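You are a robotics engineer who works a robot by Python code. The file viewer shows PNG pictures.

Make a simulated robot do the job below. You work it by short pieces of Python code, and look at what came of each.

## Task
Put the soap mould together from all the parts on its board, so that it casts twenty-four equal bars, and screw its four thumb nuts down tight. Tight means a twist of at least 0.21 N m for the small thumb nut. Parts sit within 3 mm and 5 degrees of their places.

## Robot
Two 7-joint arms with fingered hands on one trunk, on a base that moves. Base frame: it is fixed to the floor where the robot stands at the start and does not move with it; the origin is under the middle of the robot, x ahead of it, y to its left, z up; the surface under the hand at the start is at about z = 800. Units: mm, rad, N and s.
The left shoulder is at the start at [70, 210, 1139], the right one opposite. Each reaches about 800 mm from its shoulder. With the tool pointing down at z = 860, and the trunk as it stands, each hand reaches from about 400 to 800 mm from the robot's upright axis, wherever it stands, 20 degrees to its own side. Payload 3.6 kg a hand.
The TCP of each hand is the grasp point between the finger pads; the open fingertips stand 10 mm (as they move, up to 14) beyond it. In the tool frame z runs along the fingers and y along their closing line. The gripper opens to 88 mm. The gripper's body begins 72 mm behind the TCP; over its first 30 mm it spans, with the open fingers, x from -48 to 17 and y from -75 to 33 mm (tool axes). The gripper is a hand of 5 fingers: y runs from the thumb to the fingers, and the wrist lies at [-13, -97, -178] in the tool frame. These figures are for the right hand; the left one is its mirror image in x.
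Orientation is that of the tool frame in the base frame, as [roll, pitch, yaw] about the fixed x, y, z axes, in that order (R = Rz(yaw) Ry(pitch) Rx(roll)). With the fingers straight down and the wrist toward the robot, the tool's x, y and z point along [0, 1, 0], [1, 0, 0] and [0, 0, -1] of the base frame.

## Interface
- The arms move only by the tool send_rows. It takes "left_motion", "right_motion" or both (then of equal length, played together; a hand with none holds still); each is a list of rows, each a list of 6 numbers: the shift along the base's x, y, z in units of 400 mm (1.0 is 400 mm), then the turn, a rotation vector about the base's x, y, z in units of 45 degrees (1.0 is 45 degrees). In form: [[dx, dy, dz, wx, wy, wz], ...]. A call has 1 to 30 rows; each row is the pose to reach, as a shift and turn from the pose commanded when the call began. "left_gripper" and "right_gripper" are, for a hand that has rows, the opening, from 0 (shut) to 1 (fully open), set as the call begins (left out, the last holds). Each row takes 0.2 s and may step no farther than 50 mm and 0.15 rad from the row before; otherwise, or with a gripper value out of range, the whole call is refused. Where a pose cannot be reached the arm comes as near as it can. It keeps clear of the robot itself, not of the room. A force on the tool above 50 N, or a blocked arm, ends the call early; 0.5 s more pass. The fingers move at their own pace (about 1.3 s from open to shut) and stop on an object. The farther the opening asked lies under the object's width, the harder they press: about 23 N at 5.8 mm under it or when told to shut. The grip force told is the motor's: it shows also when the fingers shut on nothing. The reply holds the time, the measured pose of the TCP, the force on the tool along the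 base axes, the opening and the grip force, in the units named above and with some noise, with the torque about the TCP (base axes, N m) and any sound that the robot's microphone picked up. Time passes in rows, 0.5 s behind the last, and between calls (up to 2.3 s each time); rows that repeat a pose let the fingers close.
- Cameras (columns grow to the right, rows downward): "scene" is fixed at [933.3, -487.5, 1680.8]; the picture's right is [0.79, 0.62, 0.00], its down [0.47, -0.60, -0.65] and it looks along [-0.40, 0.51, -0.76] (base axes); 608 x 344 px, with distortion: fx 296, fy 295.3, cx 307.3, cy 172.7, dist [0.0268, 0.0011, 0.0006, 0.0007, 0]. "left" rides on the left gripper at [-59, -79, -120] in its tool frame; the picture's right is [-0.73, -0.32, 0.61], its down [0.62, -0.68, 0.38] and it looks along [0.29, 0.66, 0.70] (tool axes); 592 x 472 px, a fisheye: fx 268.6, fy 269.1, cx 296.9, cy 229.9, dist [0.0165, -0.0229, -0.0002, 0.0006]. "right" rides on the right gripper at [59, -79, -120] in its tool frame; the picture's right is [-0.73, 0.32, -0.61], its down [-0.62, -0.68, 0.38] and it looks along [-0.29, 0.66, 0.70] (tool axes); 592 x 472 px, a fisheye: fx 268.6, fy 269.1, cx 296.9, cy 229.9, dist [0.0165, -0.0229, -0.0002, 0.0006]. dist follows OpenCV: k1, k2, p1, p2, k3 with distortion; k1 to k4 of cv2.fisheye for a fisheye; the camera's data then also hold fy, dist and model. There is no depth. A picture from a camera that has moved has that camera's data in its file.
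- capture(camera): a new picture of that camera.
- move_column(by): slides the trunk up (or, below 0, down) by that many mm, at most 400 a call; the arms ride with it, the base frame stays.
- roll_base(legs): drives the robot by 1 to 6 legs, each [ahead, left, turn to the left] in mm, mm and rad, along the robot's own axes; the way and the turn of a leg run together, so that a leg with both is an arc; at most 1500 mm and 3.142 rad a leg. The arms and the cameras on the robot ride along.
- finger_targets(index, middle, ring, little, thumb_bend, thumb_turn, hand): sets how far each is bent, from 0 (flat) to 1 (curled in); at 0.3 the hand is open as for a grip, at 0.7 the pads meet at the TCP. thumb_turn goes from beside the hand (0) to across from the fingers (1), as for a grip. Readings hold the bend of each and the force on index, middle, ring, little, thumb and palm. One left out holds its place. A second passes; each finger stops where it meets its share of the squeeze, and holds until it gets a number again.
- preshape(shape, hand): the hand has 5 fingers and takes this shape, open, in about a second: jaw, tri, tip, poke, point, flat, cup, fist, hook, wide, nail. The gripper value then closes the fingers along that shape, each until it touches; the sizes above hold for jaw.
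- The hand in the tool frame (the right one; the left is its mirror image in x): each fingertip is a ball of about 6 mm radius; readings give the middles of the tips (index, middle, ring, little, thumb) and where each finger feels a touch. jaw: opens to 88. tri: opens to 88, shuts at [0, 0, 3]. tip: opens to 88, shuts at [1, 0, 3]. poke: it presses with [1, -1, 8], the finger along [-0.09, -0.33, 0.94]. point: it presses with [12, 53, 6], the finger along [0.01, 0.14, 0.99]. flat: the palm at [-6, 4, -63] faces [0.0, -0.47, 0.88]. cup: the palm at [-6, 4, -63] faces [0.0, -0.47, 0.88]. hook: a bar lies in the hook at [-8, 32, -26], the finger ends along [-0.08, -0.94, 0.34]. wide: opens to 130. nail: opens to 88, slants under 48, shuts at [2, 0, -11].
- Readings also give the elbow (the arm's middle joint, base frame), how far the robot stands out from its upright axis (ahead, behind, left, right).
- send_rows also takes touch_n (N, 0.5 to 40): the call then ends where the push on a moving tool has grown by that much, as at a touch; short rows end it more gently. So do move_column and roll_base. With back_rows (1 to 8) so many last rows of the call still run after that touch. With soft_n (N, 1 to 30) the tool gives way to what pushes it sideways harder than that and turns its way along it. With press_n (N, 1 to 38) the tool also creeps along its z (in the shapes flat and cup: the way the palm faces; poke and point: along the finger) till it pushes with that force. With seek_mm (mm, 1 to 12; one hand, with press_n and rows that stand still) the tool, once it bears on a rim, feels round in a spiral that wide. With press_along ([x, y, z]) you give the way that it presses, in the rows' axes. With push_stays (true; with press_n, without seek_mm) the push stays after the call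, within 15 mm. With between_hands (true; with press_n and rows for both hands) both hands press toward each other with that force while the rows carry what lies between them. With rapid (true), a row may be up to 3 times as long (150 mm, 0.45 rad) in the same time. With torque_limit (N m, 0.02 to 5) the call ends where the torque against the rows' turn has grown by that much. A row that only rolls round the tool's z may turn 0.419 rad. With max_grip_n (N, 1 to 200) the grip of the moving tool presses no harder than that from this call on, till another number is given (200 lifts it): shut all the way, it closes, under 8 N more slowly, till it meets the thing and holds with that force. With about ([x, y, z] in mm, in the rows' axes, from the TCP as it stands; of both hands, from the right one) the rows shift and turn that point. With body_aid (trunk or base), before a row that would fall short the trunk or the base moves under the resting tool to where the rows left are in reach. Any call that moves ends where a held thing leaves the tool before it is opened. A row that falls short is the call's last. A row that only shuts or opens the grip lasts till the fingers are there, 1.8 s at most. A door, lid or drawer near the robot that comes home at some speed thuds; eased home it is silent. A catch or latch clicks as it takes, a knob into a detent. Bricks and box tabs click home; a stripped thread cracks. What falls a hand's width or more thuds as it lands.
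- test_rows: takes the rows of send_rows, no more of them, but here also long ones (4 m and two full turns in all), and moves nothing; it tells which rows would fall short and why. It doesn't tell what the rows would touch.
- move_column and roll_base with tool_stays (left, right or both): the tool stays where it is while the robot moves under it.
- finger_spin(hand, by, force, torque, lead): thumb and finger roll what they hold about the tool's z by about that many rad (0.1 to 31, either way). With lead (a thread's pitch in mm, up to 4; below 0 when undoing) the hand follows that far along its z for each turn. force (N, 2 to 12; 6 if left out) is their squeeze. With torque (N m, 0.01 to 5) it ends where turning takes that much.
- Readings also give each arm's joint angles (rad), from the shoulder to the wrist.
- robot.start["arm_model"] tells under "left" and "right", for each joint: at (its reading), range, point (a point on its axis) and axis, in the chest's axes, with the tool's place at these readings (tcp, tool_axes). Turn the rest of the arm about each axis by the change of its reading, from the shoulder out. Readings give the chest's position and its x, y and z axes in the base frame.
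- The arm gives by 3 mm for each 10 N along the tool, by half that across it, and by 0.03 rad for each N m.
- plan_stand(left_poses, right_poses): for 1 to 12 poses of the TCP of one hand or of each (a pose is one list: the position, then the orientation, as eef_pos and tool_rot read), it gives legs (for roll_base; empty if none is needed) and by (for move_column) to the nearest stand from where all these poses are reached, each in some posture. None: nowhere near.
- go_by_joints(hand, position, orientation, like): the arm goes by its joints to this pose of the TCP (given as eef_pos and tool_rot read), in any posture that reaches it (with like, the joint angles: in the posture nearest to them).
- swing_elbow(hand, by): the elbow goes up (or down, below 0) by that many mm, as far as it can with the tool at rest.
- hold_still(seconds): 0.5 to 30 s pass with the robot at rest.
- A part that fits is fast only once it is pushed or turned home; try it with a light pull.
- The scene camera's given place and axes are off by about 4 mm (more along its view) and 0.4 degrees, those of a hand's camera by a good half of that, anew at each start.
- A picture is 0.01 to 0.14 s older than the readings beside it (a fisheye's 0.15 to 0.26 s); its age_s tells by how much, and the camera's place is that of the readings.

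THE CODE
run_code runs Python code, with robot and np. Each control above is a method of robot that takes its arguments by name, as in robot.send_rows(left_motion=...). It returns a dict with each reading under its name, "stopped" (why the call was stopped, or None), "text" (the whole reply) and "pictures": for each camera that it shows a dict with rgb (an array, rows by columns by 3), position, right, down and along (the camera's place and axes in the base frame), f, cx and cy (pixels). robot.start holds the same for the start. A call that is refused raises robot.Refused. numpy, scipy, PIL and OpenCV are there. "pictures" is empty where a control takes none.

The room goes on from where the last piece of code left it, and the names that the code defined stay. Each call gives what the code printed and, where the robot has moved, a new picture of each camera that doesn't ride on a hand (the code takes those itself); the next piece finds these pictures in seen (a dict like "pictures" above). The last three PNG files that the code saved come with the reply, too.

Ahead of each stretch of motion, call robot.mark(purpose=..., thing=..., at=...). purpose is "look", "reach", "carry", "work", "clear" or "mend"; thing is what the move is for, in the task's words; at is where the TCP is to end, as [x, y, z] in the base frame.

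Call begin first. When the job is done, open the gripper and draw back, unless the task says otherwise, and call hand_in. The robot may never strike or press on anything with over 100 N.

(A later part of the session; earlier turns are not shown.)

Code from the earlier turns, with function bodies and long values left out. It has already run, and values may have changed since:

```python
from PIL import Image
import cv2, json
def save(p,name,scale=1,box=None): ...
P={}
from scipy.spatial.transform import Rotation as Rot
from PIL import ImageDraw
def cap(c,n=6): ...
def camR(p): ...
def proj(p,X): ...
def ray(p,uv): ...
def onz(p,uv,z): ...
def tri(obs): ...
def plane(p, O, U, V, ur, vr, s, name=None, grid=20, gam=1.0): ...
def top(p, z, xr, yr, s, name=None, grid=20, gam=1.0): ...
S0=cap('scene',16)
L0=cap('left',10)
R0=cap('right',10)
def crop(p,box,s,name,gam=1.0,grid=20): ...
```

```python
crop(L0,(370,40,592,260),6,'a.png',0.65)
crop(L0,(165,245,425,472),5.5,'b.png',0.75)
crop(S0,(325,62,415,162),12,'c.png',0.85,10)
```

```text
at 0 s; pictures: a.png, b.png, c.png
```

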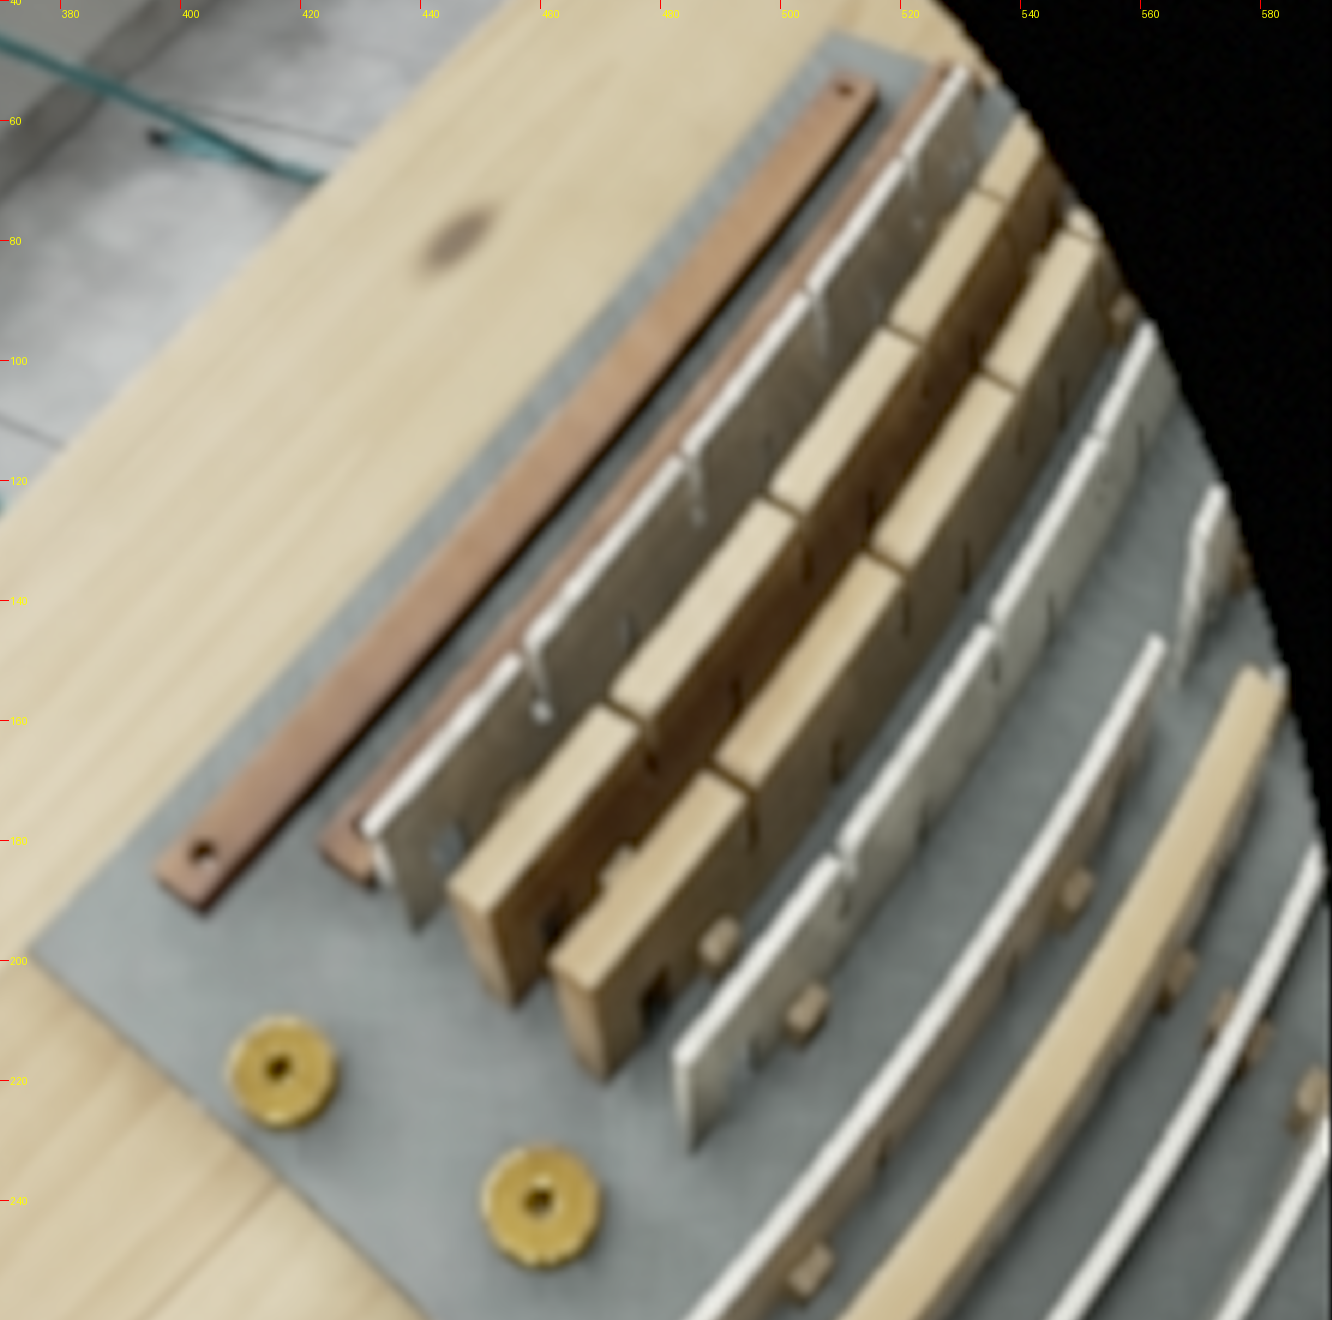

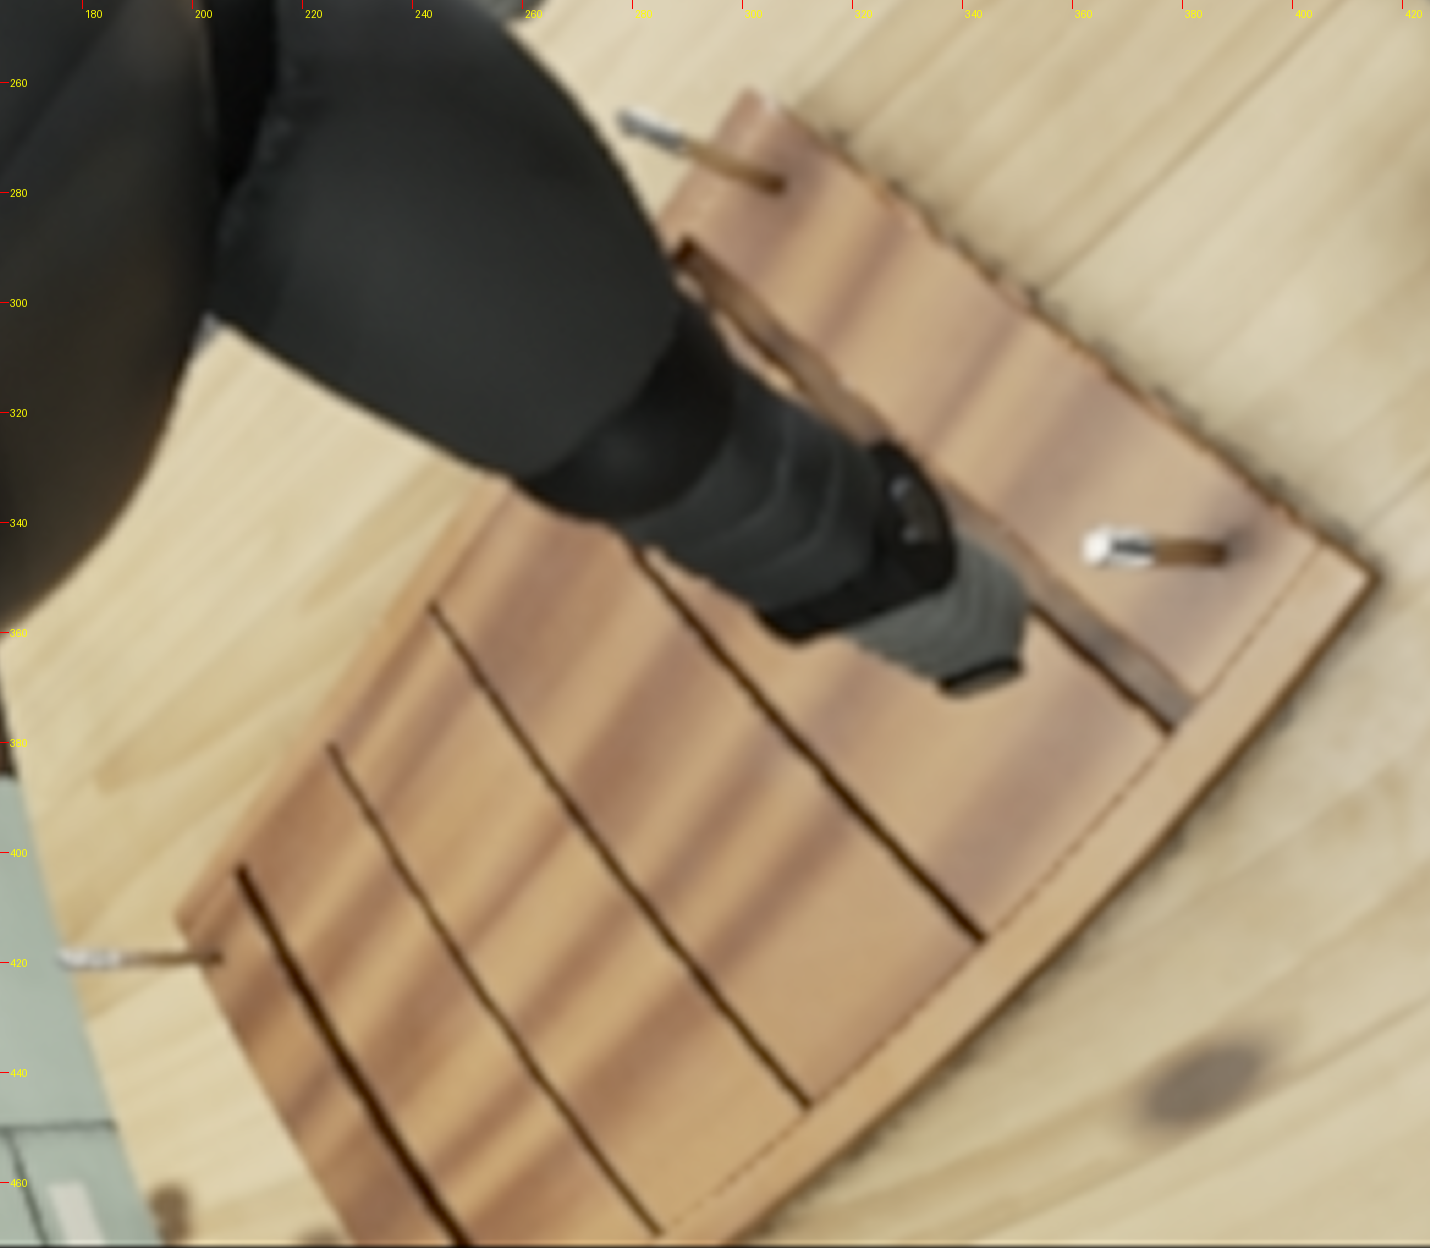

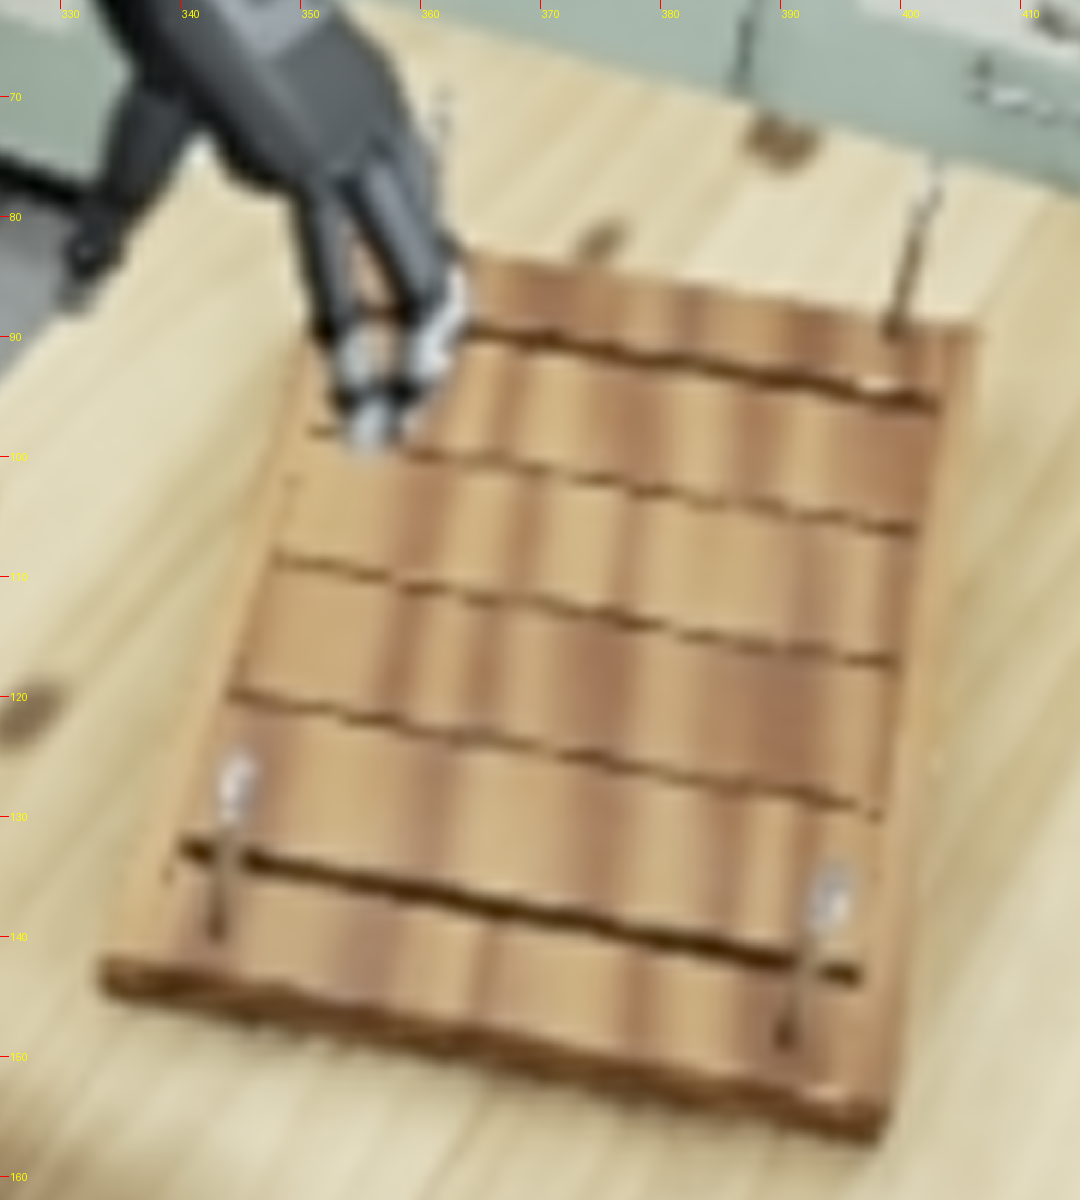

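```python
from scipy.optimize import least_squares
np.set_printoptions(precision=2,suppress=True,linewidth=160)
obs={
'b1L':{'L':(403.8,182.0),'R':(122,109),'S':(366,192)},
'b1R':{'L':(510.8,55),'R':(315.7,240.3),'S':(307.1,298.3)},
'n1':{'L':(416.5,218.2),'R':(80.3,120.8),'S':(352.6,177.3)},
'n2':{'L':(460,240.2),'R':(53,160.2),'S':(331.3,172.4)},
'cFL':{'L':(374.7,198),'S':(380.1,187.9),'R':(111.5,91.5)},
'cFR':{'L':(508.8,45),'S':(306.1,326.9)},
'cNR':{'R':(294.5,448.5),'S':(195,254.7)},
'LT2l':{'L':(431.3,178.3),'R':(108.7,117)},
'LT1l':{'L':(483.7,216.2),'R':(60.2,164.5)},
'LW2l':{'L':(447.8,189.5),'R':(93.6,131.2)},
'LW1l':{'L':(465.3,202.4),'R':(77.2,146.5)},
'A1r':{'L':(562.8,146.3),'R':(156.2,271.8)},
'rNRb':{'L':(387.9,345.4),'S':(343,139.9)},
'rNRt':{'L':(364.5,344.5),'S':(345,125.1)},
'rFRb':{'L':(307.4,278.8),'S':(390.5,149.1)},
'rFRt':{'L':(278.1,266.8),'S':(394.7,134.3)},
'rFLb':{'L':(205,419.2),'S':(399.4,89.9)},
'rFLt':{'L':(175.9,419.2),'S':(402.9,76.6)},
'kNR':{'L':(414.5,349.9),'S':(333.3,141.8)},
'kFR':{'L':(301.7,261.4),'S':(399.2,154.1)},
'kFL':{'L':(196.5,411.4),'S':(406.8,89.1)},
}
C={'L':L0,'R':R0,'S':S0}
for k,o in obs.items():
    X,e=tri([(C[c],np.array(uv)) for c,uv in o.items()]);print(k,X,e)
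def adj(p,d):
    q=dict(p);R=camR(p)   # d in camera axes: shift, turn
    q['position']=p['position']+R.T@d[:3]
    R2=Rot.from_rotvec(d[3:]).as_matrix().T@R
    q['right'],q['down'],q['along']=R2
    return q
keys=list(obs)
X0=np.array([tri([(C[c],np.array(uv)) for c,uv in obs[k].items()])[0] for k in keys])
sig={'L':[1.5,1.5,2,.003,.003,.003],'R':[1.5,1.5,2,.003,.003,.003],'S':[3,3,5,.005,.005,.005]}
def f(v):
    cs={c:adj(C[c],v[6*i:6*i+6]) for i,c in enumerate('LRS')}
    X=v[18:].reshape(-1,3);r=[]
    for k,x in zip(keys,X):
        for c,uv in obs[k].items(): r+=list((proj(cs[c],x)-uv)/0.4)
    for i,c in enumerate('LRS'): r+=list(v[6*i:6*i+6]/sig[c])
    return np.array(r)
sol=least_squares(f,np.r_[np.zeros(18),X0.ravel()],loss='soft_l1',x_scale='jac')
print(sol.x[:18].reshape(3,6)*[1,1,1,57.3,57.3,57.3],sol.cost)
for k,x in zip(keys,sol.x[18:].reshape(-1,3)):print(k,x)
D0={c:sol.x[6*i:6*i+6] for i,c in enumerate('LRS')}
La,Ra,Sa=[adj(C[c],D0[c]) for c in 'LRS']
```

```text
b1L [703.17 155.78 822.66] [array([0.52, 0.36]), array([0.96, 1.3 ]), array([ 0.6 , -0.77])]
b1R [ 766.7  -265.72  818.18] [array([ 0.61, -0.11]), array([0.67, 2.24]), array([ 2.11, -0.52])]
n1 [629.48 181.48 826.15] [array([0.99, 0.44]), array([0.79, 0.78]), array([ 0.58, -0.57])]
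n2 [553.36 151.94 826.41] [array([1.52, 0.66]), array([0.88, 0.62]), array([ 0.73, -0.45])]
cFL [729.45 215.14 807.87] [array([-0.05,  0.7 ]), array([ 0.24, -0.82]), array([1.44, 1.15])]
cFR [ 806.26 -323.95  803.14] [array([1.4 , 0.05]), array([1.48, 0.05])]
cNR [ 408.39 -377.9   808.95] [array([0.88, 2.25]), array([1.33, 0.42])]
LT2l [642.1  128.6  868.44] [array([0.25, 0.34]), array([ 0.31, -0.33])]
LT1l [542.88 113.55 867.51] [array([0.49, 0.63]), array([ 0.55, -0.66])]
LW2l [609.68 123.3  867.35] [array([0.37, 0.48]), array([ 0.44, -0.49])]
LW1l [576.31 118.7  867.54] [array([0.33, 0.43]), array([ 0.38, -0.44])]
A1r [528.04 -67.45 864.51] [array([0.39, 0.46]), array([ 0.46, -0.65])]
rNRb [490.65 322.44 831.85] [array([0.53, 0.11]), array([ 0.18, -0.06])]
rNRt [490.91 323.82 911.43] [array([1.02, 0.17]), array([ 0.28, -0.13])]
rFRb [670.44 398.11 827.5 ] [array([-0.22, -0.02]), array([-0.08,  0.06])]
rFRt [669.6  398.63 907.57] [array([0.1, 0. ]), array([ 0.03, -0.03])]
rFLb [511.81 786.68 833.18] [array([-1.39,  0.17]), array([-0.32,  0.66])]
rFLt [512.58 783.45 910.18] [array([-0.48,  0.1 ]), array([-0.07,  0.25])]
kNR [463.94 292.27 828.14] [array([1.24, 0.3 ]), array([ 0.43, -0.1 ])]
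kFR [710.83 395.09 826.18] [array([-0.25, -0.02]), array([-0.1 ,  0.08])]
kFL [537.73 814.56 833.84] [array([-1.2 ,  0.16]), array([-0.27,  0.61])]
[[-0.59  0.57 -2.02 -0.02 -0.05  0.04]
 [ 0.71  0.69  3.02 -0.28  0.11  0.13]
 [ 4.83 -0.46  5.52 -0.15  0.02 -0.24]] 9.16624005552547
b1L [706.64 155.9  819.29]
b1R [ 768.07 -265.81  817.57]
n1 [633.1  182.23 821.49]
n2 [556.27 152.61 821.56]
cFL [732.64 215.31 804.71]
cFR [ 808.29 -321.65  803.56]
cNR [ 411.45 -376.03  808.21]
LT2l [646.05 127.28 862.6 ]
LT1l [544.91 112.16 862.51]
LW2l [612.94 121.93 861.76]
LW1l [578.94 117.33 862.26]
A1r [528.6  -70.19 861.87]
rNRb [491.45 326.31 824.77]
rNRt [492.25 328.47 904.71]
rFRb [672.74 401.49 823.22]
rFRt [672.13 402.19 904.49]
rFLb [511.83 795.74 826.3 ]
rFLt [512.29 789.35 907.84]
kNR [464.81 296.02 821.17]
kFR [713.24 398.1  822.54]
kFL [537.95 822.53 828.28]
at 0 s; pictures: none, as the robot has not moved
```

```python
def frame(a):
    a=np.radians(a);return np.array([np.cos(a),np.sin(a),0]),np.array([-np.sin(a),np.cos(a),0])
Z=np.array([0,0,1.])
B1,B2=frame(8.0)
def btop(p,z,r1,r2,s,name=None,grid=20,gam=.8):
    return plane(p,[0,0,z],-B2,B1,(-r2[1],-r2[0]),r1,s,name,grid,gam)
btop(Ra,862,(350,760),(-450,130),2.7,'a.png',20)
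btop(La,862,(350,760),(-450,130),2.7,'b.png',20)
btop(Sa,862,(350,760),(-450,130),2.7,'c.png',20)
for uv in [(168,268),(466,94),(358,64),(377,343)]: print(onz(Sa,uv,800))
```

```text
[ 377.42 -451.84  800.  ]
[ 774.76 1008.3   800.  ]
[197.36 924.25 800.  ]
[ 974.87 -236.35  800.  ]
at 0 s; pictures: a.png, b.png, c.png
```

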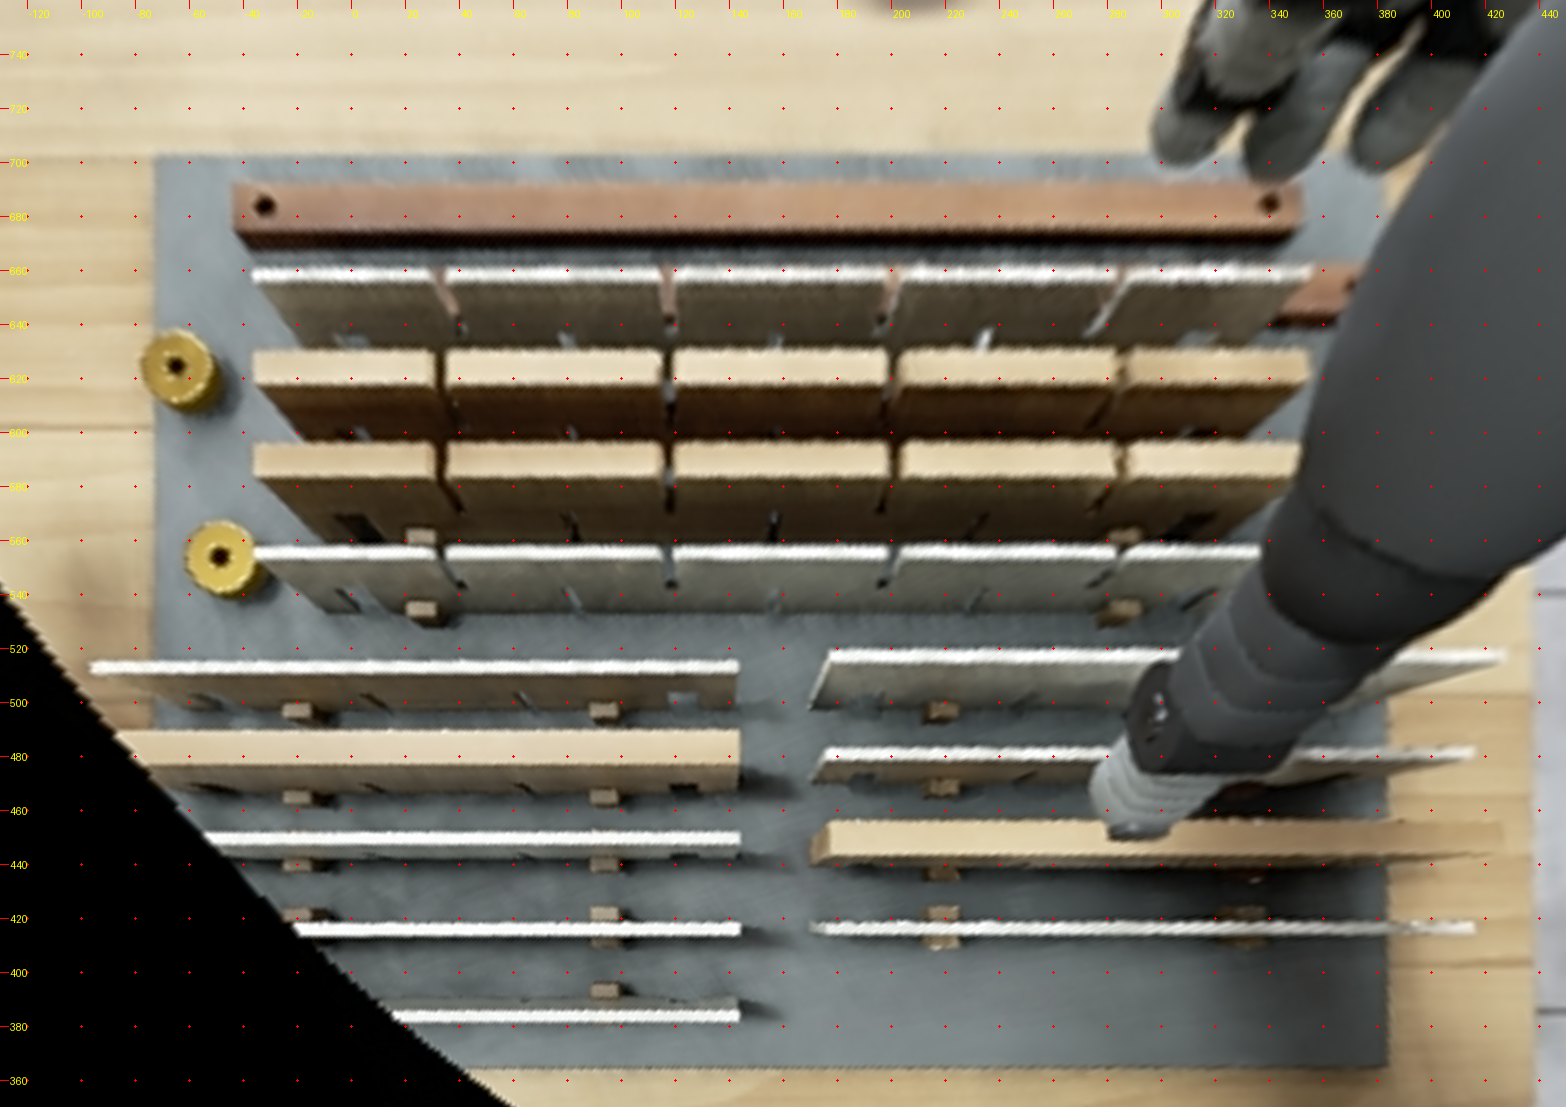

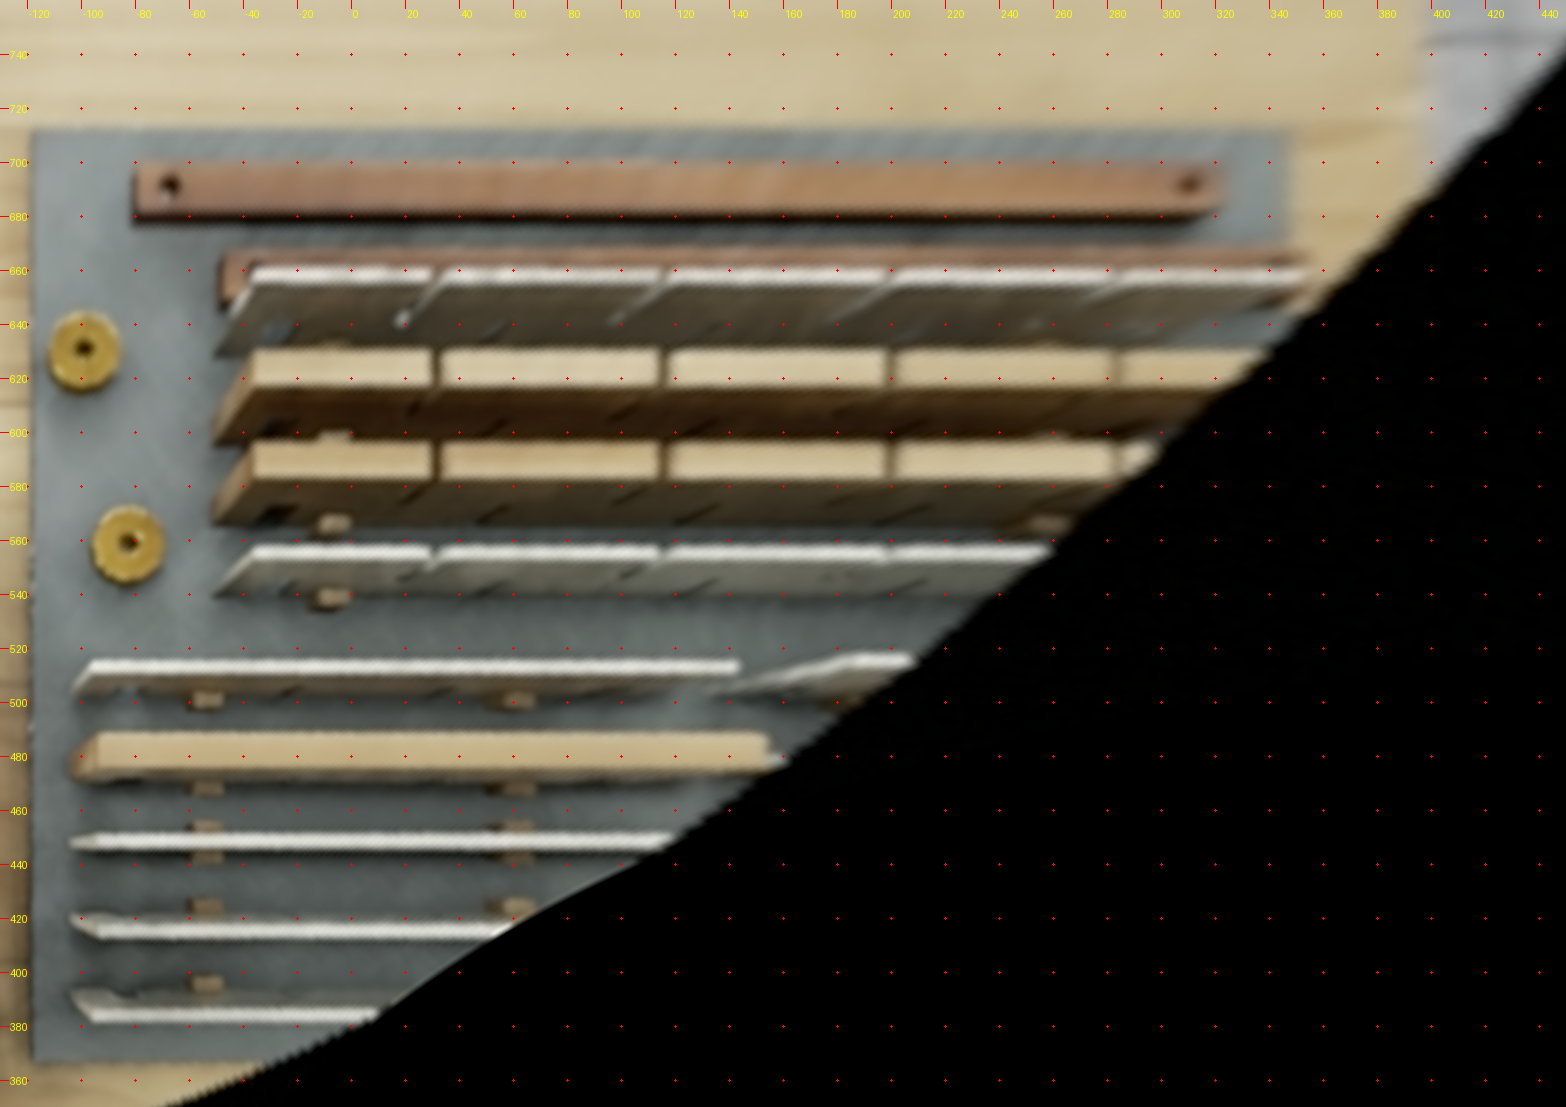

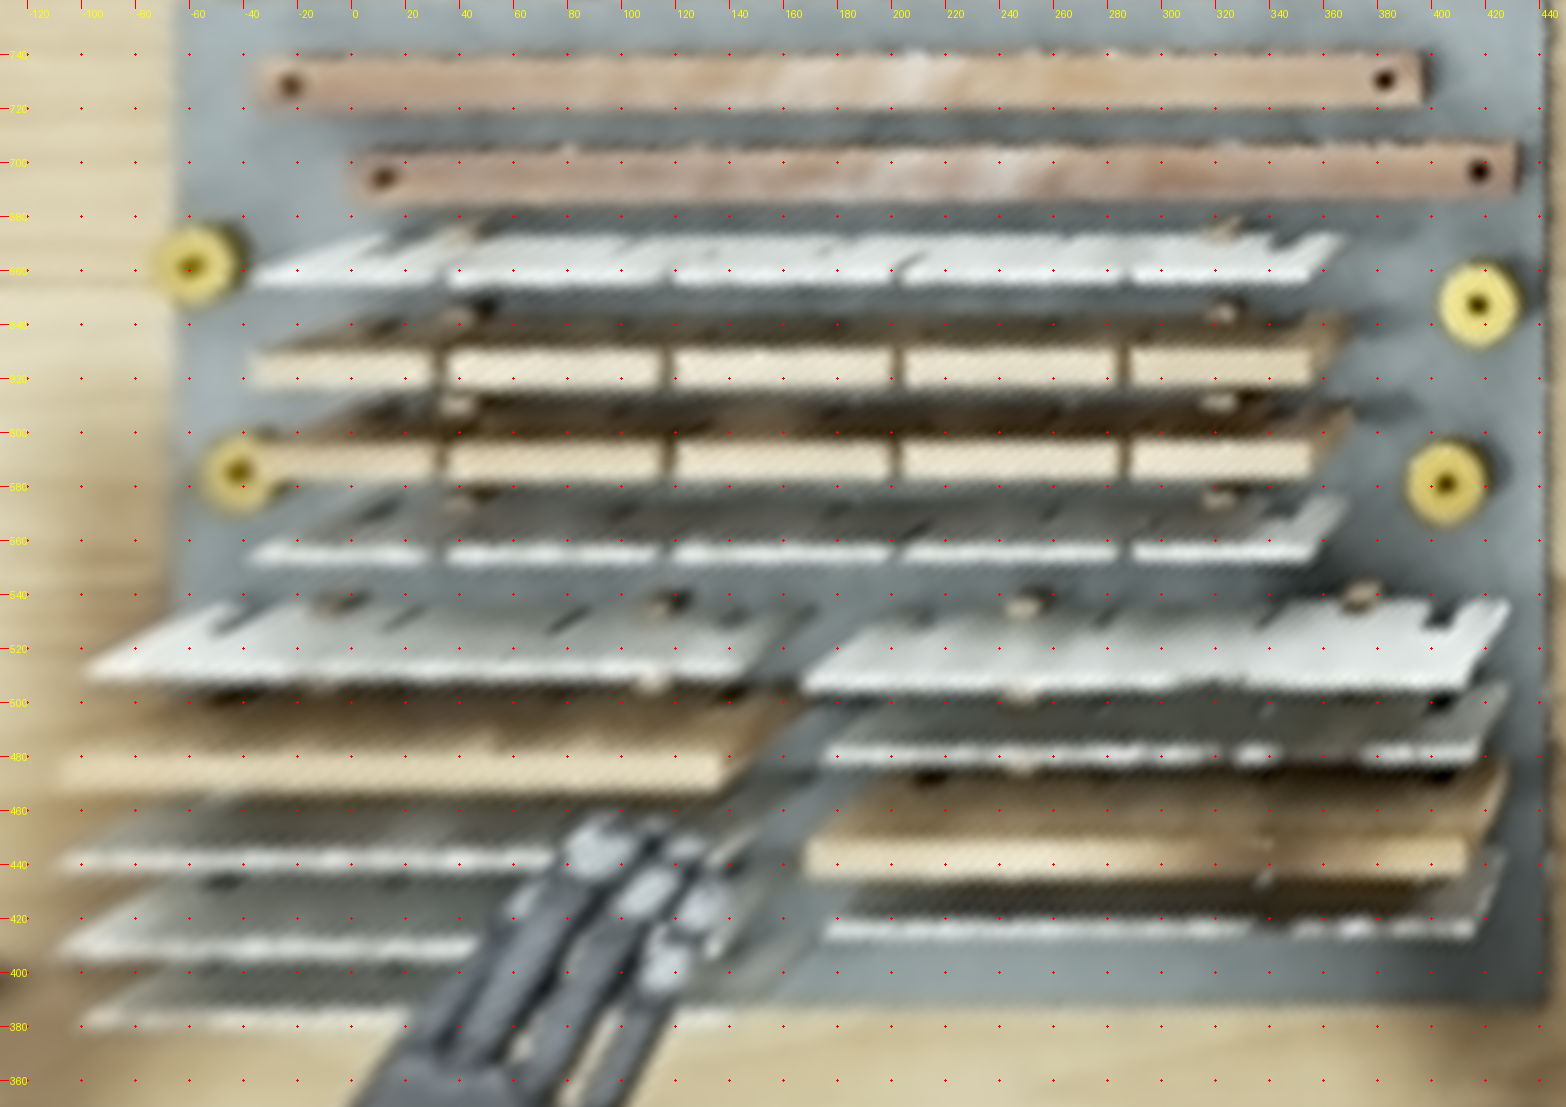

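```python
def side(p,e1,r2,s=3,zr=(795,885),gam=.6): return plane(p,B1*e1,-B2,Z,(-r2[1],-r2[0]),zr,s,None,10 if s>4 else 20,gam)
def stack(ims,name,hor=False):
    if hor:
        W=sum(i.width for i in ims);H=max(i.height for i in ims)
    else:
        W=max(i.width for i in ims);H=sum(i.height for i in ims)
    O=Image.new('RGB',(W,H));y=0
    for i in ims:
        O.paste(i,(y,0) if hor else (0,y));y+=i.width if hor else i.height
    O.save(name)
stack([side(Ra,511,(-430,110)),side(Ra,554,(-430,110)),side(Ra,584,(-430,110)),side(Ra,657,(-430,110)),side(Ra,475,(-430,110))],'a.png')
stack([side(Sa,515,(-430,110)),side(Sa,558,(-430,110)),side(Sa,661,(-430,110)),side(Sa,487,(-430,110)),side(Sa,455,(-430,110))],'b.png')
M1,M2=frame(22.4)
def mtop(p,z,s,name,gam=.8,r1=(520,830),r2=(70,590)): return plane(p,[0,0,z],-M2,M1,(-r2[1],-r2[0]),r1,s,name,20,gam)
stack([mtop(La,823,2.4,None),mtop(Sa,823,2.4,None)],'c.png')
```

```text
at 0 s; pictures: a.png, b.png, c.png
```

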